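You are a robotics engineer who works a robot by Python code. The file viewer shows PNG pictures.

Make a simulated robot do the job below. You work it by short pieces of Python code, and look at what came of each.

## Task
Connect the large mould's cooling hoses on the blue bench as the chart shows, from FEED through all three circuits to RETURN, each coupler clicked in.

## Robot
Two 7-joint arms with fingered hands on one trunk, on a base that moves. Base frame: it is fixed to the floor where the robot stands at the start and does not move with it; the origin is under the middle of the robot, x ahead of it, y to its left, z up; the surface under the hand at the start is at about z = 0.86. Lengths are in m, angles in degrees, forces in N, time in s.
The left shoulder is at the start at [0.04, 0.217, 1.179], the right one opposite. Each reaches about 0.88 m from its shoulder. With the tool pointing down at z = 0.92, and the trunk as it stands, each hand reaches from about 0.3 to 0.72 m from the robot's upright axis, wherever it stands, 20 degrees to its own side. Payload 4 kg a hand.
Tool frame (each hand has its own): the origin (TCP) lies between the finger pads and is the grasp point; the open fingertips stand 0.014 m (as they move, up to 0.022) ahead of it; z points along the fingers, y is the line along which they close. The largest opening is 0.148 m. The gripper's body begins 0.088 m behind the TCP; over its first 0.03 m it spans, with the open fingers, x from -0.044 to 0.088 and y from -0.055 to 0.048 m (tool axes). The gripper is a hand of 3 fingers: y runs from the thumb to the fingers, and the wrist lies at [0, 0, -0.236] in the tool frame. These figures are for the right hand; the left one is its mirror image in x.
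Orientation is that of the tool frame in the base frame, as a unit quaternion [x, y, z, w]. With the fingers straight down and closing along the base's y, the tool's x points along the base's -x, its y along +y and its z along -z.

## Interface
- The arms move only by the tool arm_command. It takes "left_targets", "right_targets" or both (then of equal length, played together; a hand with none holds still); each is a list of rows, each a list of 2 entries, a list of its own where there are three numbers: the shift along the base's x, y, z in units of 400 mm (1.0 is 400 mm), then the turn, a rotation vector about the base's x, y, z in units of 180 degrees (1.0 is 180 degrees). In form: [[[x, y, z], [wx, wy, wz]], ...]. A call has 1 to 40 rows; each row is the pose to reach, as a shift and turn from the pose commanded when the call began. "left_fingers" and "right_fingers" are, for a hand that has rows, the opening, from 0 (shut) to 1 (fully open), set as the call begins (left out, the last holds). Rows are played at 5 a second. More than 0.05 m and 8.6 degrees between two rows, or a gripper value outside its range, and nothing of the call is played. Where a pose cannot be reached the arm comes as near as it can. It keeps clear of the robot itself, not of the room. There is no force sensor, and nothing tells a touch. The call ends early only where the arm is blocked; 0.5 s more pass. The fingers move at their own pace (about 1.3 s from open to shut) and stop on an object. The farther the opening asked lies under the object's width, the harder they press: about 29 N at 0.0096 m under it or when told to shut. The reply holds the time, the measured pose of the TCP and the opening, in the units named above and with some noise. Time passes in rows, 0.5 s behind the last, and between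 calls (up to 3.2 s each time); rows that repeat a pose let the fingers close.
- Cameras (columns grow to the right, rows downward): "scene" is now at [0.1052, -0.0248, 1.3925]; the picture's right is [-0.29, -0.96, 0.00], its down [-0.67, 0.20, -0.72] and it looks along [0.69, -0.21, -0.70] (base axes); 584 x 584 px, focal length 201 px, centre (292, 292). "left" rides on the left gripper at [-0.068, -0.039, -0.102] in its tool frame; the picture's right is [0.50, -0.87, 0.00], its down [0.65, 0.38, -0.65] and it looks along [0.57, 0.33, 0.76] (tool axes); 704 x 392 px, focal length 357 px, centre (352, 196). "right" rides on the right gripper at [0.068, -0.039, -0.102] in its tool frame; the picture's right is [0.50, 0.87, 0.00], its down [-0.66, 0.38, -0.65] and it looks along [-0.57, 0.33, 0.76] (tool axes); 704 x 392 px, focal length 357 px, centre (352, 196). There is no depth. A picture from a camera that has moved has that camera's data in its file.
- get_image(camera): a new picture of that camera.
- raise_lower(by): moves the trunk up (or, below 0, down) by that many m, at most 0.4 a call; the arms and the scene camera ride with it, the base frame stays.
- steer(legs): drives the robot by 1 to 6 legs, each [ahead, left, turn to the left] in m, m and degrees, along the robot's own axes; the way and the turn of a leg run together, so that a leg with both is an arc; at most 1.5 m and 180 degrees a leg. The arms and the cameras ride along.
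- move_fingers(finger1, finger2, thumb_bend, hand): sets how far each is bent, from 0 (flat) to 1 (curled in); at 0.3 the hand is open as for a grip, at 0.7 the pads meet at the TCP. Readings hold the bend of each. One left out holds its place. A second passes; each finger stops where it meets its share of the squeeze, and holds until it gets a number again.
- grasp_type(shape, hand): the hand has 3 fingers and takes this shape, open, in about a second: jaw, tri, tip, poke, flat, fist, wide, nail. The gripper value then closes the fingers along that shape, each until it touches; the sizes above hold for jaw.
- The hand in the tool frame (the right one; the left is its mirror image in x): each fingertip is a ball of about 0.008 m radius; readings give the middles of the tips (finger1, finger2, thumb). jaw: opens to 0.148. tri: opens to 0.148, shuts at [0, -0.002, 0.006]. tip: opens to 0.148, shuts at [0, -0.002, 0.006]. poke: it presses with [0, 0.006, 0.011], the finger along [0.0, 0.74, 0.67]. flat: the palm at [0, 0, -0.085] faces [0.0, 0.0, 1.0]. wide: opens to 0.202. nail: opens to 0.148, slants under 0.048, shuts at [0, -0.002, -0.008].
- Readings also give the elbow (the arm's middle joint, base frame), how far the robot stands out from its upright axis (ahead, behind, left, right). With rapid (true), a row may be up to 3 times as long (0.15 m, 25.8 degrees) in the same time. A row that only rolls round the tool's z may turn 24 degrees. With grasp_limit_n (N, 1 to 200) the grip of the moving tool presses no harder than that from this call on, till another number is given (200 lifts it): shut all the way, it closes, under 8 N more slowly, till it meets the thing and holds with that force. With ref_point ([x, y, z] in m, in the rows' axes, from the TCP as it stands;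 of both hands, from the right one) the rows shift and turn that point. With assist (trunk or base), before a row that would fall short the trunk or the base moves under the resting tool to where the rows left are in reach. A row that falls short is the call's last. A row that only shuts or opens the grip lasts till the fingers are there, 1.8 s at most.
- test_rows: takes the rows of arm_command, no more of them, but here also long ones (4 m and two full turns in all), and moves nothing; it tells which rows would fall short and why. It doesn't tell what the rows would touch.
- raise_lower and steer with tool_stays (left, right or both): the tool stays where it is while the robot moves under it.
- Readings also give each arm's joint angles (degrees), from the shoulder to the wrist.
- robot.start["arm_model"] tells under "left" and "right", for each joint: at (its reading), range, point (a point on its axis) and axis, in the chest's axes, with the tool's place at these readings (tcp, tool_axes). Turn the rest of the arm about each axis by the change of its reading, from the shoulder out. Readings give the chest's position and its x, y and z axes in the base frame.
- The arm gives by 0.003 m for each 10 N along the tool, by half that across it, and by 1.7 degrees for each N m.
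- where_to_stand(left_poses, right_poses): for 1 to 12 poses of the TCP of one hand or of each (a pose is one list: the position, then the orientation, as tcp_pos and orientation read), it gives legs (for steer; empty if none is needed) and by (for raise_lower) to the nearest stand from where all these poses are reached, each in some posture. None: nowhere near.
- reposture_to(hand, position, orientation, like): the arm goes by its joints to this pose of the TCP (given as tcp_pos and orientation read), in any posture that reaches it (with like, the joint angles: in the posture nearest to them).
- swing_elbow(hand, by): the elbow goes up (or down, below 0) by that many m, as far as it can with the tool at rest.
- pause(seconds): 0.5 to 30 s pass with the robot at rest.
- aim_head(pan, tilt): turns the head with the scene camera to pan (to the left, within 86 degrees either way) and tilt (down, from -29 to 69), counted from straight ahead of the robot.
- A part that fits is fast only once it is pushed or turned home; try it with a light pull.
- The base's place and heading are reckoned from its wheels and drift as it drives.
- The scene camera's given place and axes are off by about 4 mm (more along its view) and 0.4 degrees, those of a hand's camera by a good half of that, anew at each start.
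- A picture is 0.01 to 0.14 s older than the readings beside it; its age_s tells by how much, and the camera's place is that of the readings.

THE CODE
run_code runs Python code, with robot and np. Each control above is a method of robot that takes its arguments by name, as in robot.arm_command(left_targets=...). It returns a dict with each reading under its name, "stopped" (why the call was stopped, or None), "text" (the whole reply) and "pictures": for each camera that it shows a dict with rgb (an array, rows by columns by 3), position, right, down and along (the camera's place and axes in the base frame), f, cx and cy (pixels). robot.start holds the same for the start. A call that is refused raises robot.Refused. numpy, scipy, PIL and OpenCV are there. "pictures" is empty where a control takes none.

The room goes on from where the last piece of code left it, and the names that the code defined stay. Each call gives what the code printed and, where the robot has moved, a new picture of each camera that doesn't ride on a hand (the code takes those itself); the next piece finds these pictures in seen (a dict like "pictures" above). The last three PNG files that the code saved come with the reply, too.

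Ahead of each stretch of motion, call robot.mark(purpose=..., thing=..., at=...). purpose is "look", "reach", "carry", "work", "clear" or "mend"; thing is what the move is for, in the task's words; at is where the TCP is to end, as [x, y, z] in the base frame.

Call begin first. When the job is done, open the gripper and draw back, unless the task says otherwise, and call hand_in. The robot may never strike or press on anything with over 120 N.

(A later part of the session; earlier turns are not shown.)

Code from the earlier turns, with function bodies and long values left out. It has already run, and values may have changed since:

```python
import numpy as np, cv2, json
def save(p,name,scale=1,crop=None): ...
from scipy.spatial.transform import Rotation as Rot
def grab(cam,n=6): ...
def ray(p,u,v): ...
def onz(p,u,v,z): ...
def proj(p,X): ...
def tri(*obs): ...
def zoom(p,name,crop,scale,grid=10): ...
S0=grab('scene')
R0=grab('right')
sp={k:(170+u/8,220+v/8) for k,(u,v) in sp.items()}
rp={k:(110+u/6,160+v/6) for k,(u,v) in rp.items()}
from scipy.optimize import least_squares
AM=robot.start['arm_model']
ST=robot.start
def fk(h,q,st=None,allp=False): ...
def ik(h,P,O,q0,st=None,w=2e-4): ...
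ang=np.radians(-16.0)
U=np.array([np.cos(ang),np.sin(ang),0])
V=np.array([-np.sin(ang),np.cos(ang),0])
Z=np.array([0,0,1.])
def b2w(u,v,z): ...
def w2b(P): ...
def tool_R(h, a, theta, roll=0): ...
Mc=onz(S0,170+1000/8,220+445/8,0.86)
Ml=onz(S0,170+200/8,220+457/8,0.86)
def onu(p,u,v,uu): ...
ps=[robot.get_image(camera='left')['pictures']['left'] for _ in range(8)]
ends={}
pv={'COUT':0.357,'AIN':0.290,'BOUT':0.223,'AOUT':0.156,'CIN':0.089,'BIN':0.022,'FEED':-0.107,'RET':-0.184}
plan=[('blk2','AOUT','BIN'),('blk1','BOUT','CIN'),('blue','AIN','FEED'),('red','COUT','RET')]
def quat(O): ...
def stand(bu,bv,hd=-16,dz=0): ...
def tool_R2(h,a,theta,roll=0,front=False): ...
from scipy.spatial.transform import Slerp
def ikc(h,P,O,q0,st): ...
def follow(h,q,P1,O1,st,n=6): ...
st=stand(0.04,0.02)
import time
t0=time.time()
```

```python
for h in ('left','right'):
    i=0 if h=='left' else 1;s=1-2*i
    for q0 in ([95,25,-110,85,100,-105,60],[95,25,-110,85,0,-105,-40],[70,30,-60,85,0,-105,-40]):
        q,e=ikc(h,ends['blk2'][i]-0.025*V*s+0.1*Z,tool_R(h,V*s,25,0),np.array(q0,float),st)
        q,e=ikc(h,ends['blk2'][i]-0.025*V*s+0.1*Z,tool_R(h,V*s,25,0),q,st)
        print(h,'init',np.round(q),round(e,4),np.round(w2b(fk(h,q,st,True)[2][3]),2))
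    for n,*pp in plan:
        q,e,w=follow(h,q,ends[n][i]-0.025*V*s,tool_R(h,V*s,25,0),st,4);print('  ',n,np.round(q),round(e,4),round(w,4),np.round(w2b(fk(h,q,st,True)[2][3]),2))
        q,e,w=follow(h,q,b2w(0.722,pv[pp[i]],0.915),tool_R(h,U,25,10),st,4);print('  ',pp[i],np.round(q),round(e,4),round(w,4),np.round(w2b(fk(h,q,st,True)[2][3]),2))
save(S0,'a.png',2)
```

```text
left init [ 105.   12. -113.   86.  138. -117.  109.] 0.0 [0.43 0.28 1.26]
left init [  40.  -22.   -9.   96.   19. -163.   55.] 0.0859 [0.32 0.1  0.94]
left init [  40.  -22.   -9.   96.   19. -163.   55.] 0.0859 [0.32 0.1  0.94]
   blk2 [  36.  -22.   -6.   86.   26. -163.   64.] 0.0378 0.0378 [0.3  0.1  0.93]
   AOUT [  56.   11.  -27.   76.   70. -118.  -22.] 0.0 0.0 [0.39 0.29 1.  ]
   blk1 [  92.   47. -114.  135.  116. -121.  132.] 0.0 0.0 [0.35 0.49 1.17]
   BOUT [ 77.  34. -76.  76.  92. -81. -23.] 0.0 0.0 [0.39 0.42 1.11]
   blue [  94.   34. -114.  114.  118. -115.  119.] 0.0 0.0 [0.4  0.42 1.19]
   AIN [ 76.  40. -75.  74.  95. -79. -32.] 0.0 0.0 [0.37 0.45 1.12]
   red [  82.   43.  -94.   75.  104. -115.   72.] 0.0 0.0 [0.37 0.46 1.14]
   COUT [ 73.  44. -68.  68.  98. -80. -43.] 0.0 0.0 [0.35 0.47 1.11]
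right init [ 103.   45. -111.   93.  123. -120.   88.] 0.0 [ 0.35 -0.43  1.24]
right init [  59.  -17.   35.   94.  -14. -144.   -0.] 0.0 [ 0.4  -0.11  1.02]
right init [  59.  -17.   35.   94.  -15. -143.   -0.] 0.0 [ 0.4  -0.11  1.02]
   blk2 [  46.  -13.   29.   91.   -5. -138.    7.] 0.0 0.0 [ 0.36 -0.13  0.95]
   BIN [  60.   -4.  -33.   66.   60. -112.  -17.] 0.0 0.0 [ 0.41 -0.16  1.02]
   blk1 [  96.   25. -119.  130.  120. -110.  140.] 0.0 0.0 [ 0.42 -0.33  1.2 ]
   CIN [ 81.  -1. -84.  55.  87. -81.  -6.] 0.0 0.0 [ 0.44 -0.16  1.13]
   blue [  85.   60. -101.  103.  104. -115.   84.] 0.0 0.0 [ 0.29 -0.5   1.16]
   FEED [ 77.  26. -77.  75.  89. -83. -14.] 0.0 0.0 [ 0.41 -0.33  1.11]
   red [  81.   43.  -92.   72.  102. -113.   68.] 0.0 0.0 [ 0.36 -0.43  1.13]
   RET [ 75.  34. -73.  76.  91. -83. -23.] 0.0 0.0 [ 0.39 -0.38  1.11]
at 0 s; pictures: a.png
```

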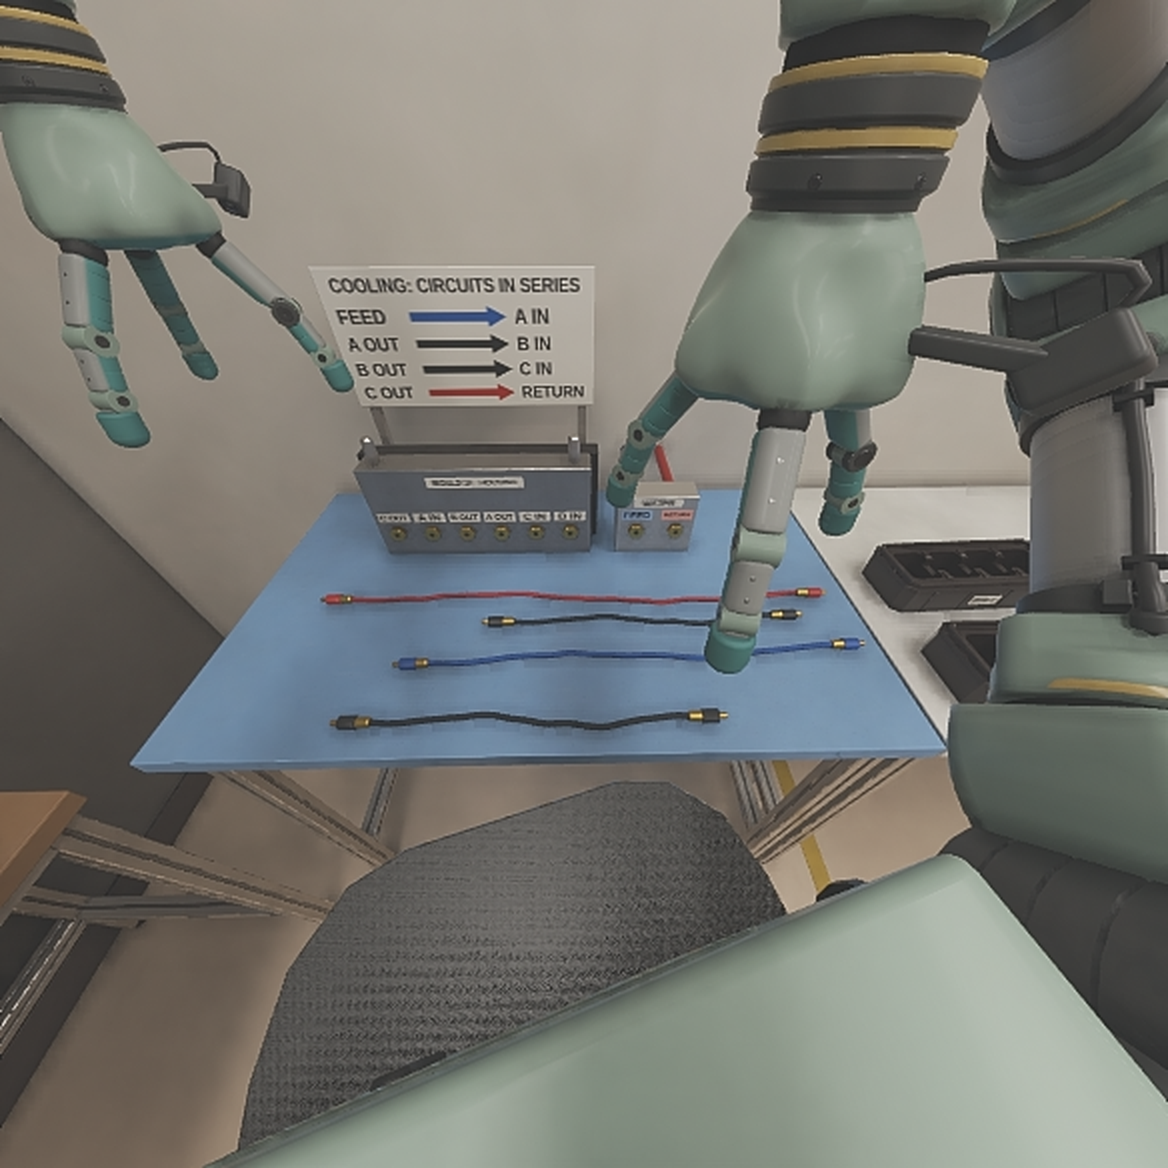

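```python
robot.mark(purpose="reach",thing="black cooling hose",at=[0.56,0.0,1.278])
r=robot.steer(legs=[[0.042,0.016,-16.2]]); print(r['text'])
r=robot.aim_head(pan=2,tilt=46); print(r['text'])
ST=r
S1=grab('scene');L1=grab('left');R1=grab('right')
save(L1,'l.png',2);save(R1,'r.png',2);zoom(S1,'s.png',(130,130,470,400),4,20)
```

```text
time_s: 1.8
left_tcp_pos: [0.5979, 0.0106, 1.277]
left_orientation: [0.144, 0.99, 0.0, -0.001]
left_gripper_width: 0.1478
left_shape: jaw
left_bend: [0.3, 0.3, 0.3]
left_fingertips: [[-0.071, 0.0411, 0.0062], [0.0705, 0.0415, 0.0056], [-0.0002, -0.0822, 0.0063]]
left_joint angles: [133.8, 17.6, -111.6, 58.1, -102.5, 135.9, -102.8]
left_elbow: [0.42, 0.2124, 1.417]
right_tcp_pos: [0.2556, -0.2215, 1.2417]
right_orientation: [0.143, 0.99, 0.001, -0.001]
right_gripper_width: 0.1478
right_shape: jaw
right_bend: [0.3, 0.3, 0.3]
right_fingertips: [[0.0713, 0.0411, 0.0052], [-0.0713, 0.0409, 0.0063], [-0.0003, -0.0819, 0.0051]]
right_joint angles: [121.4, 35.8, -60.8, 120.7, -98.5, 145.9, 133.9]
right_elbow: [0.2164, -0.4672, 1.3539]
trunk travel left (down, up): [-0.35, 0.156]
robot x, y, heading: [0.0423, 0.0106, -16.5]
stands out: [0.626, 0.276, 0.379, 0.485]
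chest position: [0.0481, 0.0072, 1.1785]
chest axes: [[0.959, -0.2835, -0.0048], [0.2835, 0.959, 0.0005], [0.0044, -0.0019, 1.0]]
head pan, tilt: [-17.0, 43.9]
time_s: 3.1
left_tcp_pos: [0.5958, 0.0109, 1.2791]
left_orientation: [0.144, 0.99, 0.0, 0.0]
left_gripper_width: 0.1478
left_shape: jaw
left_bend: [0.3, 0.3, 0.3]
left_fingertips: [[-0.071, 0.0411, 0.0062], [0.0705, 0.0415, 0.0056], [-0.0002, -0.0822, 0.0063]]
left_joint angles: [133.8, 17.7, -111.6, 58.1, -102.5, 135.9, -102.8]
left_elbow: [0.42, 0.2124, 1.417]
right_tcp_pos: [0.2559, -0.2206, 1.241]
right_orientation: [0.143, 0.99, 0.0, -0.001]
right_gripper_width: 0.1478
right_shape: jaw
right_bend: [0.3, 0.3, 0.3]
right_fingertips: [[0.0713, 0.0411, 0.0052], [-0.0713, 0.0409, 0.0063], [-0.0003, -0.0819, 0.0051]]
right_joint angles: [121.4, 35.8, -60.8, 120.7, -98.5, 145.9, 133.9]
right_elbow: [0.2164, -0.4672, 1.3539]
trunk travel left (down, up): [-0.35, 0.156]
robot x, y, heading: [0.0424, 0.0106, -16.5]
stands out: [0.624, 0.276, 0.38, 0.484]
chest position: [0.0491, 0.0082, 1.1774]
chest axes: [[0.959, -0.2834, -0.0042], [0.2834, 0.959, 0.0004], [0.0039, -0.0015, 1.0]]
head pan, tilt: [2.1, 46.0]
at 3 s; pictures: scene, l.png, r.png, s.png
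```

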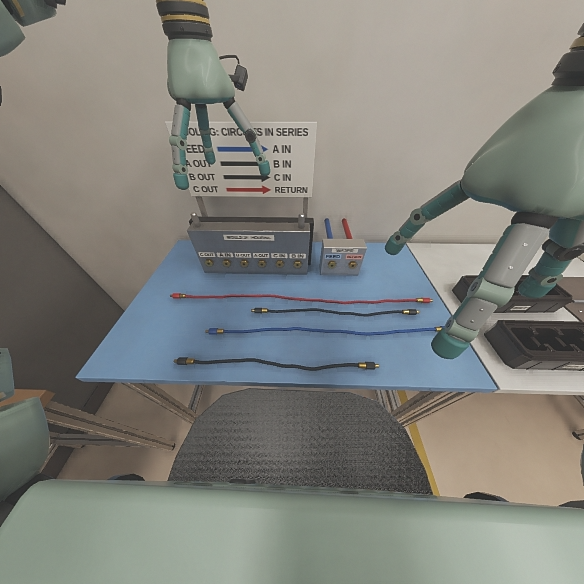

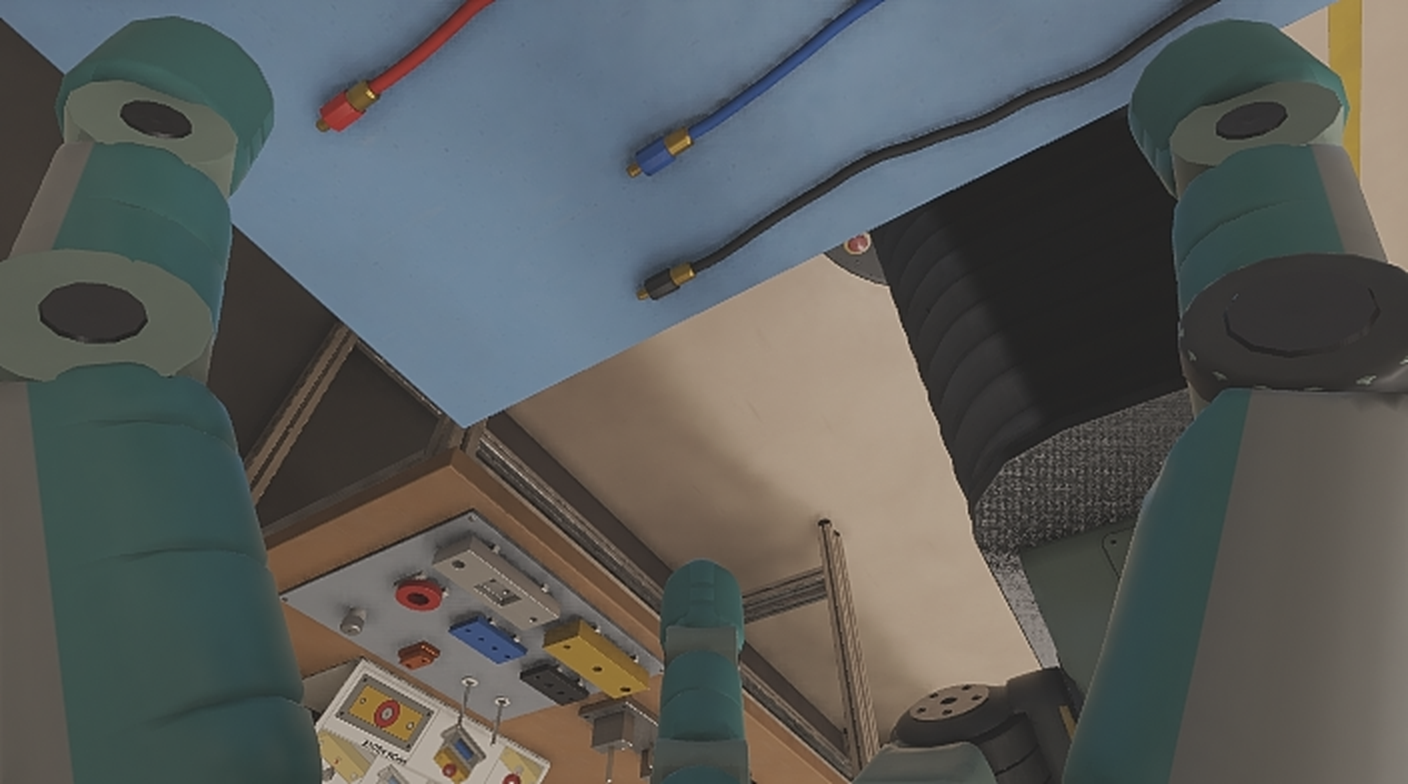

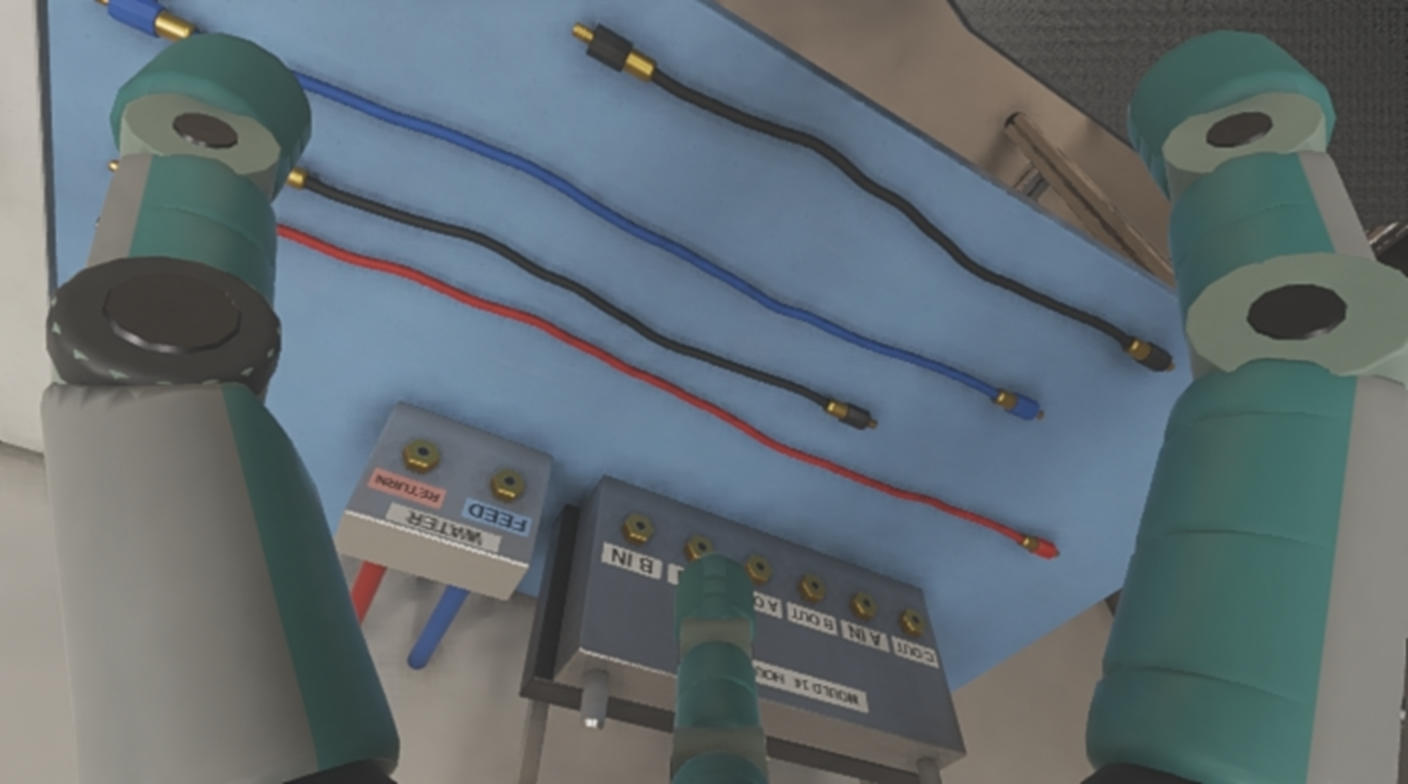

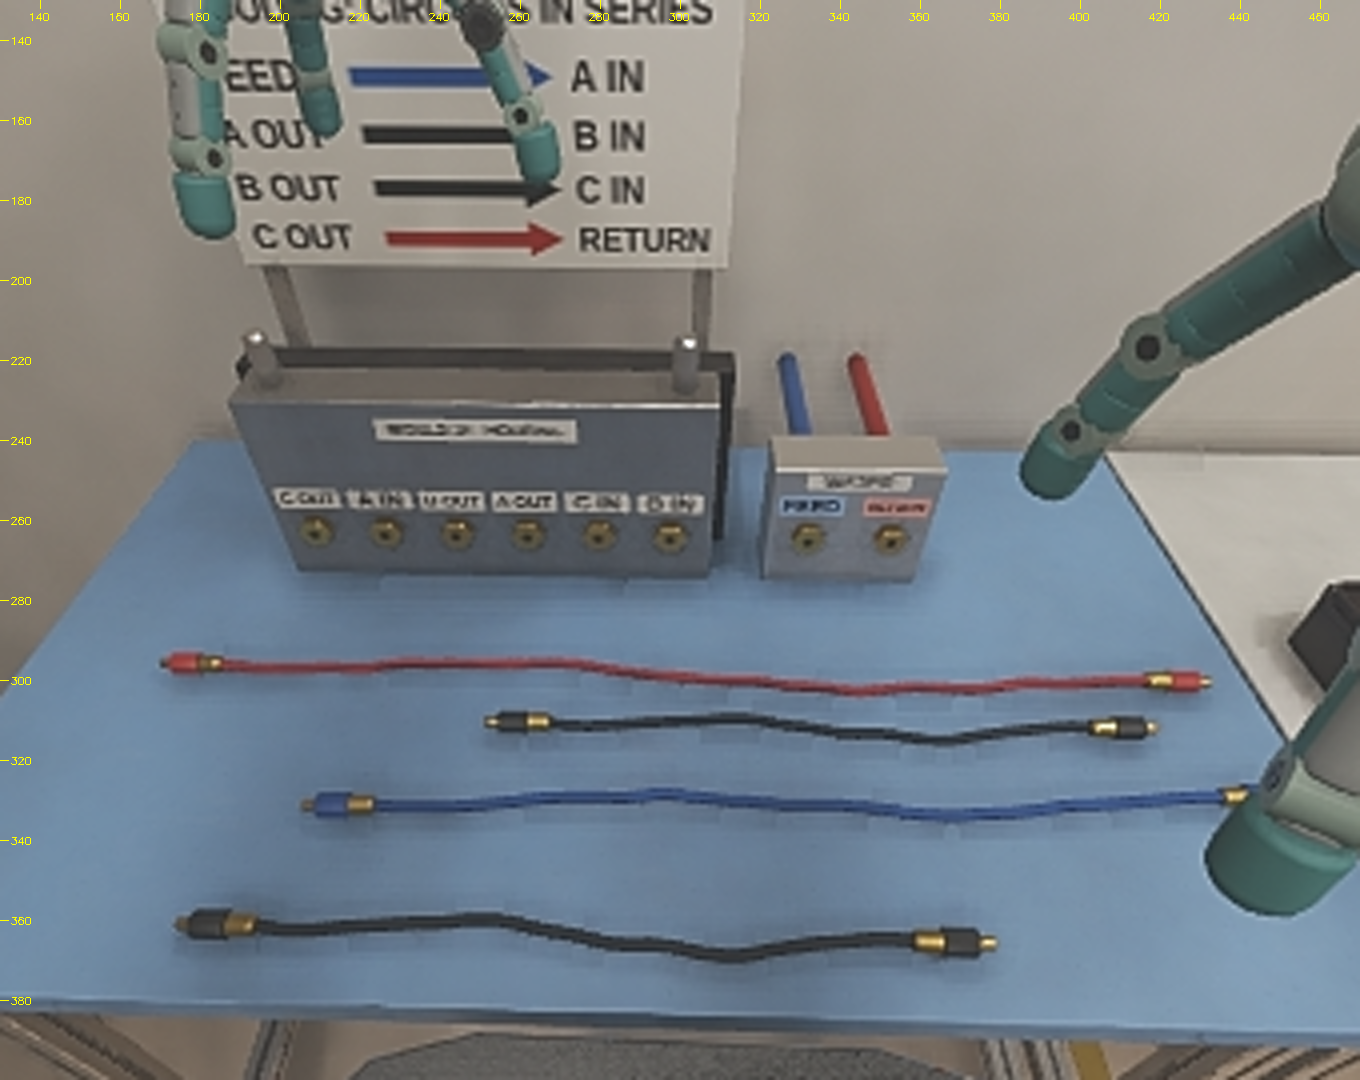

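```python
zoom(L1,'a.png',(145,25,205,80),16,5)
zoom(L1,'b.png',(300,50,360,160),10,5)
zoom(R1,'c.png',(275,0,345,55),16,5)
for p in (L1,R1,S1): print({k:v for k,v in p.items() if k!='rgb'})
```

```text
{'position': array([ 0.6492, -0.0469,  1.3802]), 'right': array([-0.7248, -0.6889,  0.0002]), 'down': array([-0.5192,  0.5465,  0.657 ]), 'along': array([-0.4528,  0.4762, -0.7538]), 'f': 357.2, 'cx': 352.0, 'cy': 196.0, 'age_s': 0.128}
{'position': array([ 0.1803, -0.2398,  1.3433]), 'right': array([-0.2326,  0.9726,  0.0018]), 'down': array([0.7373, 0.1752, 0.6525]), 'along': array([ 0.6342,  0.1532, -0.7578]), 'f': 357.2, 'cx': 352.0, 'cy': 196.0, 'age_s': 0.132}
{'position': array([ 0.1466, -0.0177,  1.3896]), 'right': array([-0.2486, -0.9686, -0.0005]), 'down': array([-0.6992,  0.1798, -0.6919]), 'along': array([ 0.6703, -0.1716, -0.722 ]), 'f': 201.2, 'cx': 292.0, 'cy': 292.0, 'age_s': 0.114}
at 3 s; pictures: a.png, b.png, c.png
```

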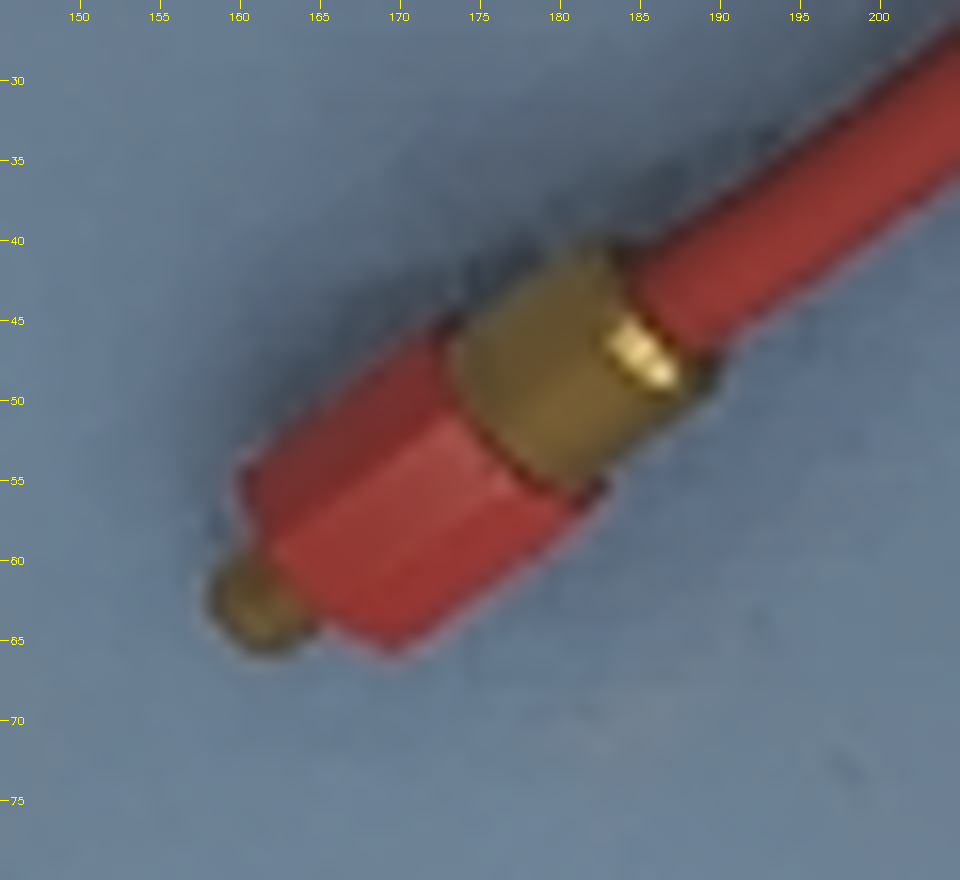

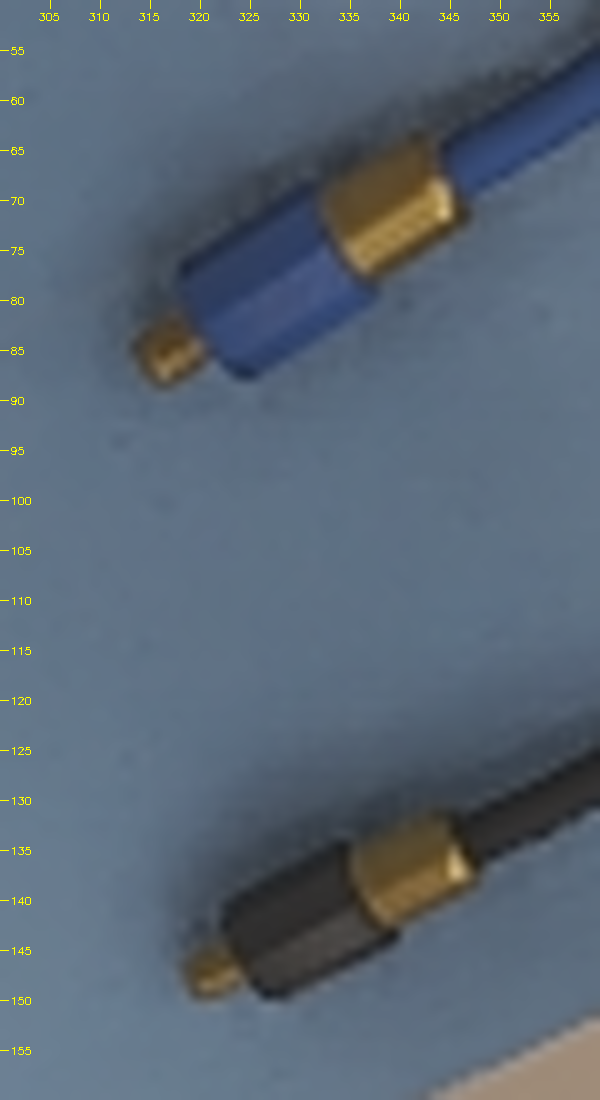

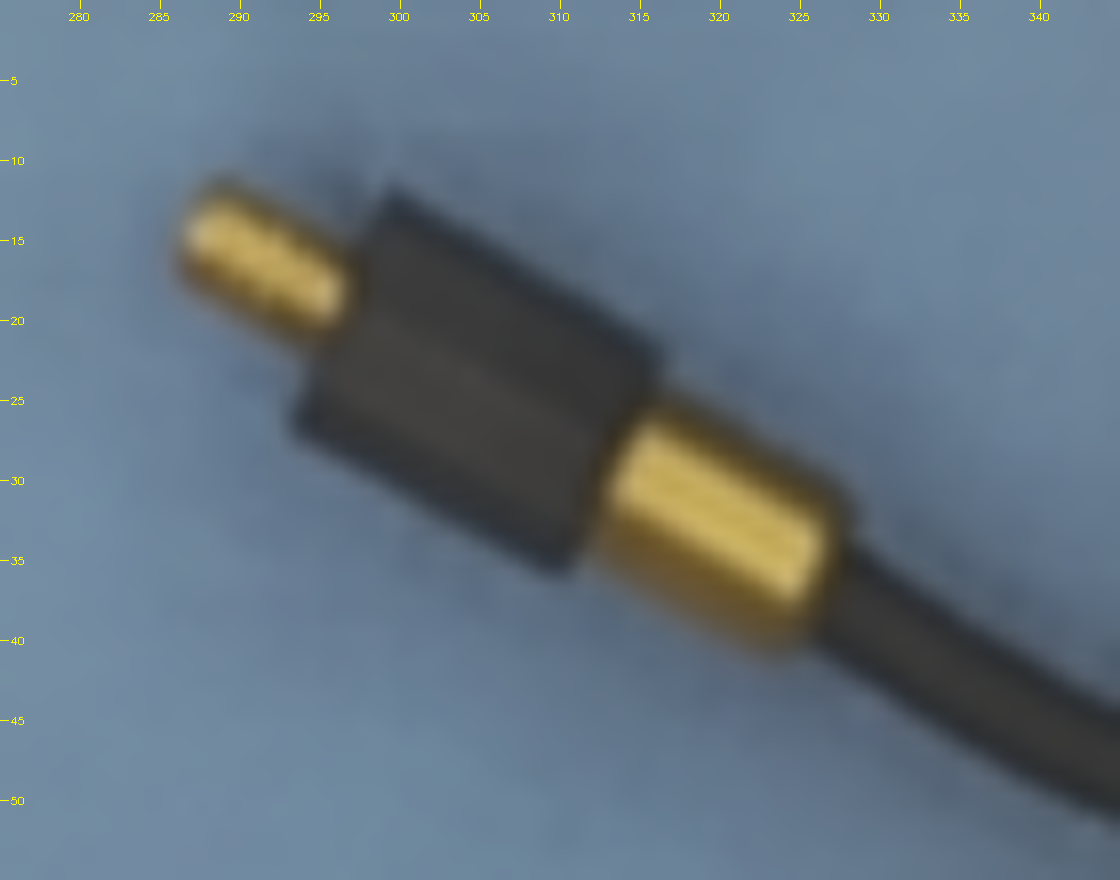

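```python
robot.mark(purpose="reach",thing="black cooling hose couplers",at=[0.256,-0.221,1.241])
r=robot.move_fingers(finger1=0.68,finger2=0.695,thumb_bend=0.52,hand='right'); print(r['right_fingertips'],r['right_bend'],r['right_gripper_width'],r['right_shape'])
robot.mark(purpose="reach",thing="black cooling hose couplers",at=[0.596,0.011,1.278])
r=robot.move_fingers(finger1=0.69,finger2=0.69,thumb_bend=0.51,hand='left'); print(r['text'])
ST=r
S2=grab('scene');L2=grab('left');R2=grab('right')
save(L2,'l.png',2);save(R2,'r.png',2);zoom(S2,'s.png',(384,120,584,380),5,10)
```

```text
[[0.0106, 0.0062, 0.0058], [-0.0091, 0.0048, 0.0062], [-0.0005, -0.0411, 0.0064]] [0.68, 0.69, 0.52] 0.0334 fingers
time_s: 7.4
left_tcp_pos: [0.5952, 0.0119, 1.278]
left_orientation: [0.143, 0.99, 0.0, -0.001]
left_gripper_width: 0.034
left_shape: fingers
left_bend: [0.69, 0.69, 0.51]
left_fingertips: [[-0.0093, 0.0049, 0.0063], [0.0085, 0.0041, 0.006], [-0.0003, -0.0428, 0.0056]]
left_joint angles: [133.9, 17.9, -111.4, 58.6, -102.5, 135.8, -102.5]
left_elbow: [0.4196, 0.2138, 1.4208]
right_tcp_pos: [0.2548, -0.2199, 1.2422]
right_orientation: [0.143, 0.99, 0.0, -0.001]
right_gripper_width: 0.0334
right_shape: fingers
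right_bend: [0.68, 0.69, 0.52]
right_fingertips: [[0.0106, 0.0062, 0.0058], [-0.0091, 0.0048, 0.0062], [-0.0005, -0.0411, 0.0064]]
right_joint angles: [121.5, 35.7, -60.6, 120.7, -98.3, 145.9, 134.1]
right_elbow: [0.2139, -0.4644, 1.356]
trunk travel left (down, up): [-0.35, 0.156]
robot x, y, heading: [0.0423, 0.0106, -16.5]
stands out: [0.623, 0.276, 0.381, 0.484]
chest position: [0.0491, 0.0083, 1.1774]
chest axes: [[0.959, -0.2834, -0.0042], [0.2834, 0.959, 0.0003], [0.0039, -0.0015, 1.0]]
head pan, tilt: [2.1, 46.0]
at 7 s; pictures: scene, l.png, r.png, s.png
```

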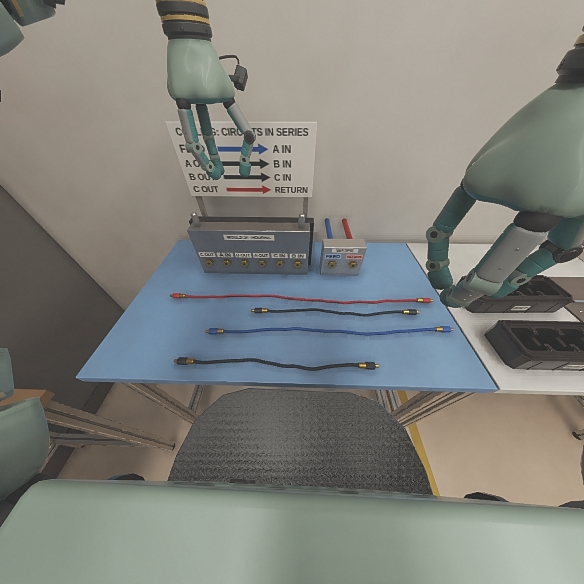

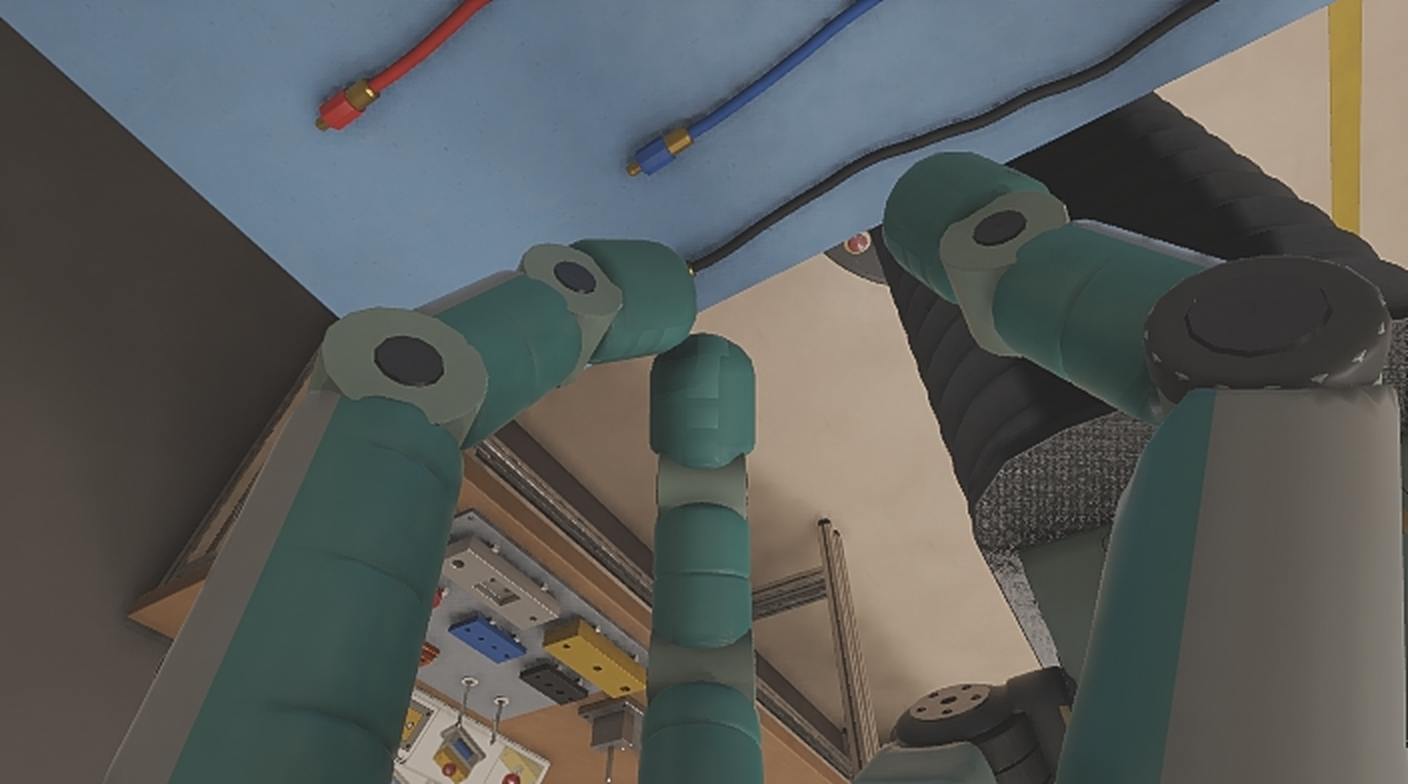

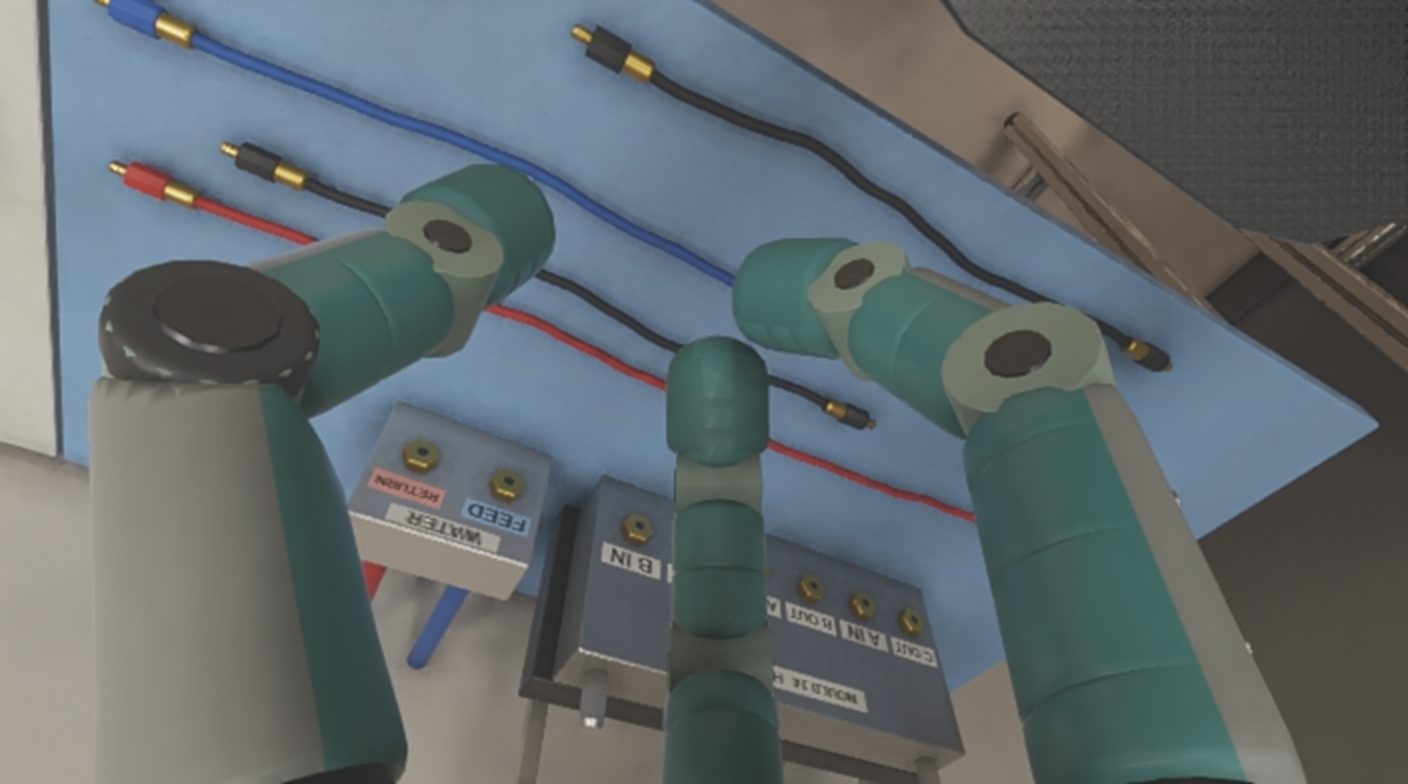

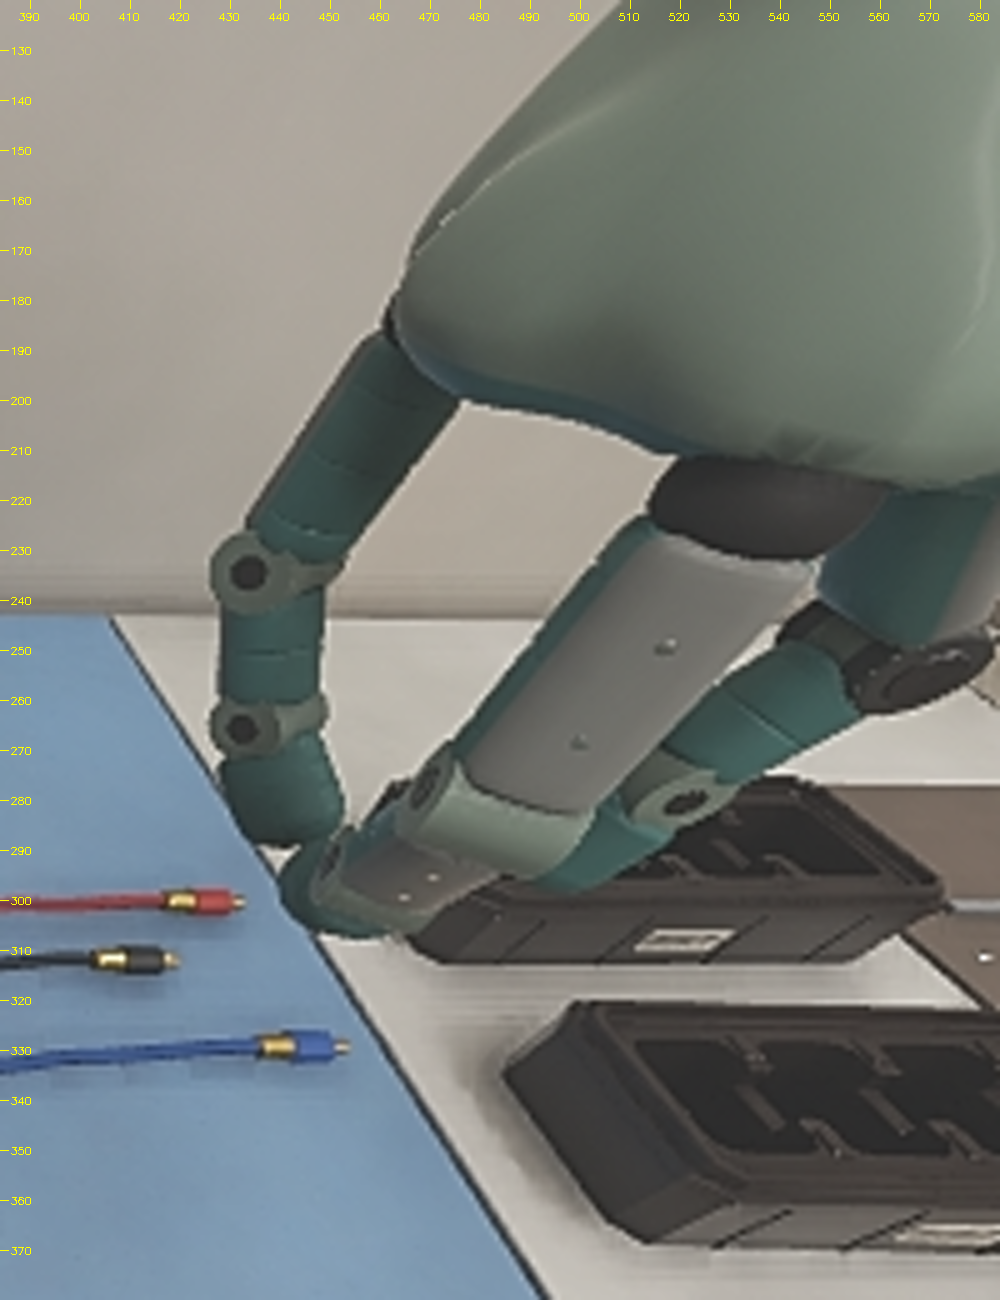

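```python
def nomcam(h):
    s=1 if h=='right' else -1
    al=np.array([-0.5665*s,0.3275,0.756]);al/=np.linalg.norm(al)
    rt=np.array([0.5,0.8660*s,0]);rt-=al*(rt@al);rt/=np.linalg.norm(rt)
    return {'position':np.array([0.068*s,-0.0392,-0.102]),'right':rt,'down':np.cross(al,rt),'along':al,'f':357.2,'cx':352.,'cy':196.}
C=nomcam('right');print(C)
def onplane(p,u,v,n,d0):
    o,d=ray(p,u,v);n=np.array(n,float); return o+d*(d0-o@n)/(d@n)
e1=np.array([0.866,0.5,0]);n1=np.array([0.5,-0.866,0])
for w in (0.009,0.011):
  for nm,uv in (('f1 pip',(1017,352)),('f1 dip',(853,273)),('f1 pip open',(1297,311)),('f1 dip open',(1238,129))):
    X=onplane(C,uv[0]/2,uv[1]/2,n1,w);print(w,nm,round(X@e1,4),round(X[2],4))
  for nm,uv in (('t pip',(217,312)),('t dip',(447,235))):
    X=onplane(C,uv[0]/2,uv[1]/2,[1,0,0],w);print(w,nm,round(-X[1],4),round(X[2],4))
for t in r['right_fingertips']: print(proj(C,t)*2)
# coupler size
zc=0.870
g=lambda x,y:onz(R1,275+x/16,y/16,zc)
tip,sf1,sf2,sr1,sr2,fr1,fr2=g(188,222),g(388,183),g(288,428),g(672,345),g(565,582),g(860,505),g(785,662)
print('nose',np.linalg.norm(tip-(sf1+sf2)/2),'sleeve L',np.linalg.norm((sr1+sr2)/2-(sf1+sf2)/2),'W',np.linalg.norm(sf1-sf2),'ferr',np.linalg.norm((sr1+sr2)/2-(fr1+fr2)/2),np.linalg.norm(fr1-fr2))
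zoom(R2,'a.png',(185,205,345,290),9,5)
zoom(R2,'b.png',(45,60,165,115),12,5)
```

```text
{'position': array([ 0.068 , -0.0392, -0.102 ]), 'right': array([ 0.5002,  0.8659, -0.0003]), 'down': array([-0.6548,  0.3781, -0.6544]), 'along': array([-0.5666,  0.3275,  0.7561]), 'f': 357.2, 'cx': 352.0, 'cy': 196.0}
0.009 f1 pip 0.0451 -0.0396
0.009 f1 dip 0.0306 -0.0113
0.009 f1 pip open 0.0675 -0.0481
0.009 f1 dip open 0.078 -0.018
0.009 t pip 0.0608 -0.0433
0.009 t dip 0.0458 -0.0139
0.011 f1 pip 0.0449 -0.0418
0.011 f1 dip 0.0309 -0.0144
0.011 f1 pip open 0.0666 -0.0499
0.011 f1 dip open 0.0767 -0.0208
0.011 t pip 0.06 -0.0453
0.011 t dip 0.0455 -0.0169
[762.5792 304.4347]
[701.4618 373.1526]
[490.305  232.6132]
nose 0.01228182491107924 sleeve L 0.023615727064138784 W 0.01975339011386928 ferr 0.017858950189141194 0.01346281647244412
at 7 s; pictures: a.png, b.png
```

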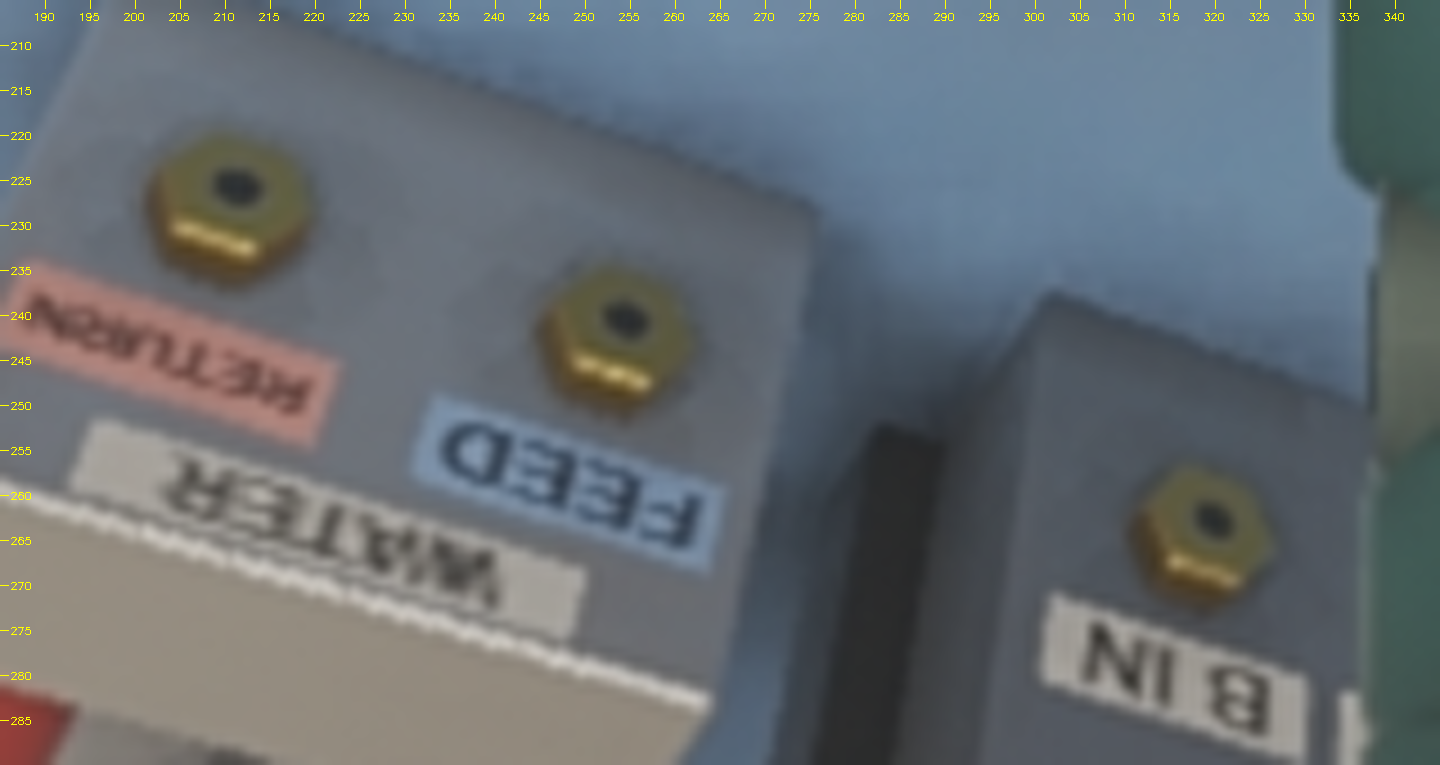

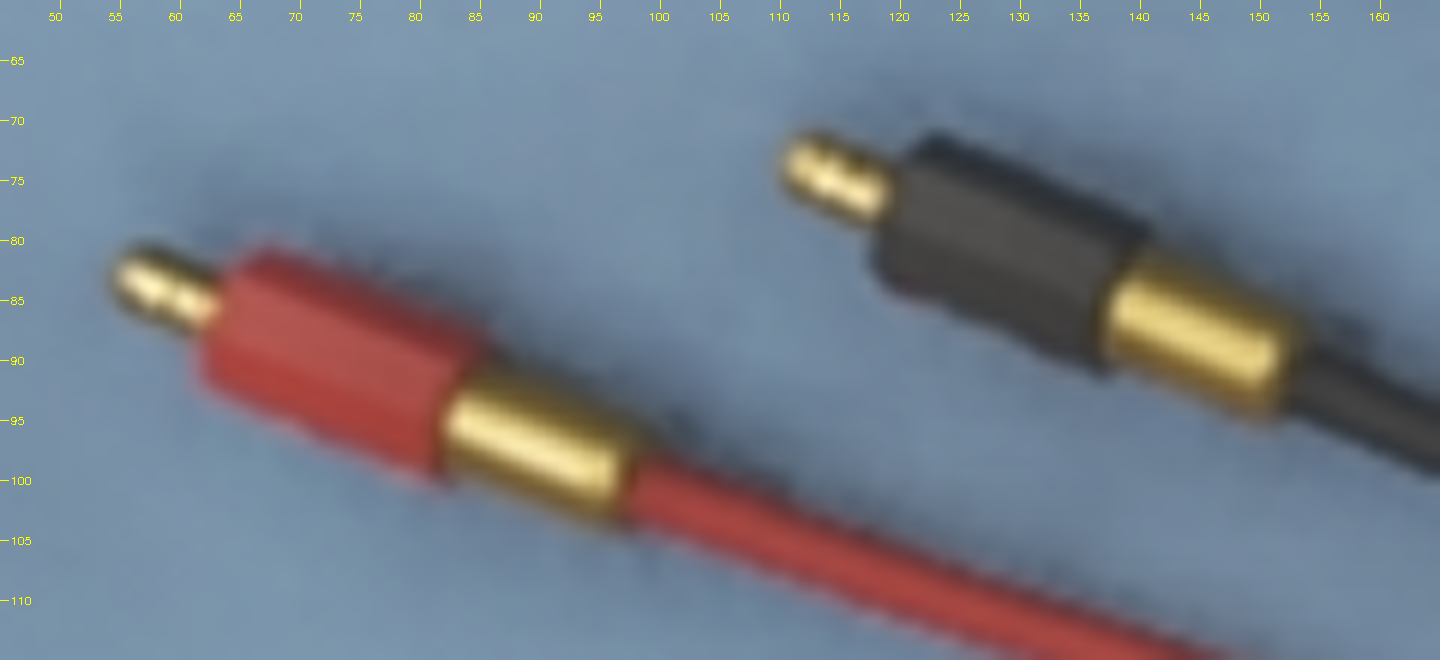

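```python
print('blk2 R tip',w2b(onz(R2,110.3,73.2,0.87)),w2b(onz(S2,130+1160/4,130+729/4,0.87)))
print('blk2 L tip',w2b(onz(R1,877/2,426/2,0.87)),w2b(onz(S1,130+484/4,130+721/4,0.87)))
print('red L tip',tri((L1,159.5,64),(R1,1059/2,553/2),(S1,130+160/4,130+663/4)))
print('blue L tip',tri((L1,314.5,86.3),(R1,1044/2,415/2),(S1,130+301/4,130+805/4)))
print('blk1 L tip',tri((L1,319,148),(R1,1174/2,367/2),(S1,130+176/4,130+924/4)))
def fl(x): return [float(v) for v in x]
CMD={}
PR=b2w(0.55,-0.345,1.10); OR_=tool_R('right',-V,25,6)
q,e=ikc('right',PR,OR_,np.array([103,45,-111,93,123,-120,88.]),ST);print(q,e)
robot.mark(purpose="reach",thing="black hose, right coupler",at=fl(PR))
try:
    r=robot.reposture_to(hand='right',position=fl(PR),orientation=fl(quat(OR_)),like=fl(q)); print(r['text']); ST=r; CMD['right']=(PR,OR_)
    R3=grab('right');save(R3,'r.png',2)
except robot.Refused as ex: print('refused',ex)
```

```text
blk2 R tip [ 0.5638 -0.3716  0.87  ] [ 0.5637 -0.382   0.87  ]
blk2 L tip [0.5521 0.178  0.87  ] [0.5567 0.1702 0.87  ]
red L tip (array([0.7138, 0.2809, 0.8721]), [0.0018070428359387993, 0.004344813379547032, 0.0039434295612210315])
blue L tip (array([0.5324, 0.1549, 0.8728]), [0.001459748897156702, 0.0035525903406946305, 0.003154540517916759])
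blk1 L tip (array([0.4573, 0.2332, 0.872 ]), [0.0017301604702296318, 0.003024810096976032, 0.0034770194254996776])
[ 122.3284   44.2995 -114.2536   98.0385  135.7617 -126.3531   92.2653] 1.045421538967126e-05
time_s: 14.4
left_tcp_pos: [0.5945, 0.0119, 1.2787]
left_orientation: [0.142, 0.99, 0.001, -0.001]
left_gripper_width: 0.034
left_shape: fingers
left_bend: [0.69, 0.69, 0.51]
left_fingertips: [[-0.0093, 0.0049, 0.0063], [0.0085, 0.0041, 0.006], [-0.0003, -0.0428, 0.0056]]
left_joint angles: [134.0, 18.0, -111.4, 58.8, -102.4, 135.8, -102.3]
left_elbow: [0.4194, 0.215, 1.4168]
right_tcp_pos: [0.4335, -0.483, 1.0991]
right_orientation: [0.786, 0.577, -0.141, 0.17]
right_gripper_width: 0.0334
right_shape: fingers
right_bend: [0.68, 0.69, 0.52]
right_fingertips: [[0.0106, 0.0062, 0.0058], [-0.0091, 0.0048, 0.0062], [-0.0001, -0.0419, 0.0054]]
right_joint angles: [124.9, 43.9, -117.7, 99.1, 135.2, -123.0, 91.0]
right_elbow: [0.1827, -0.5004, 1.3296]
trunk travel left (down, up): [-0.35, 0.156]
robot x, y, heading: [0.0423, 0.0106, -16.5]
stands out: [0.623, 0.276, 0.381, 0.53]
chest position: [0.0495, 0.0077, 1.1775]
chest axes: [[0.959, -0.2834, -0.0046], [0.2834, 0.959, 0.0007], [0.0042, -0.002, 1.0]]
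head pan, tilt: [2.1, 46.0]
at 14 s; pictures: scene, r.png
```

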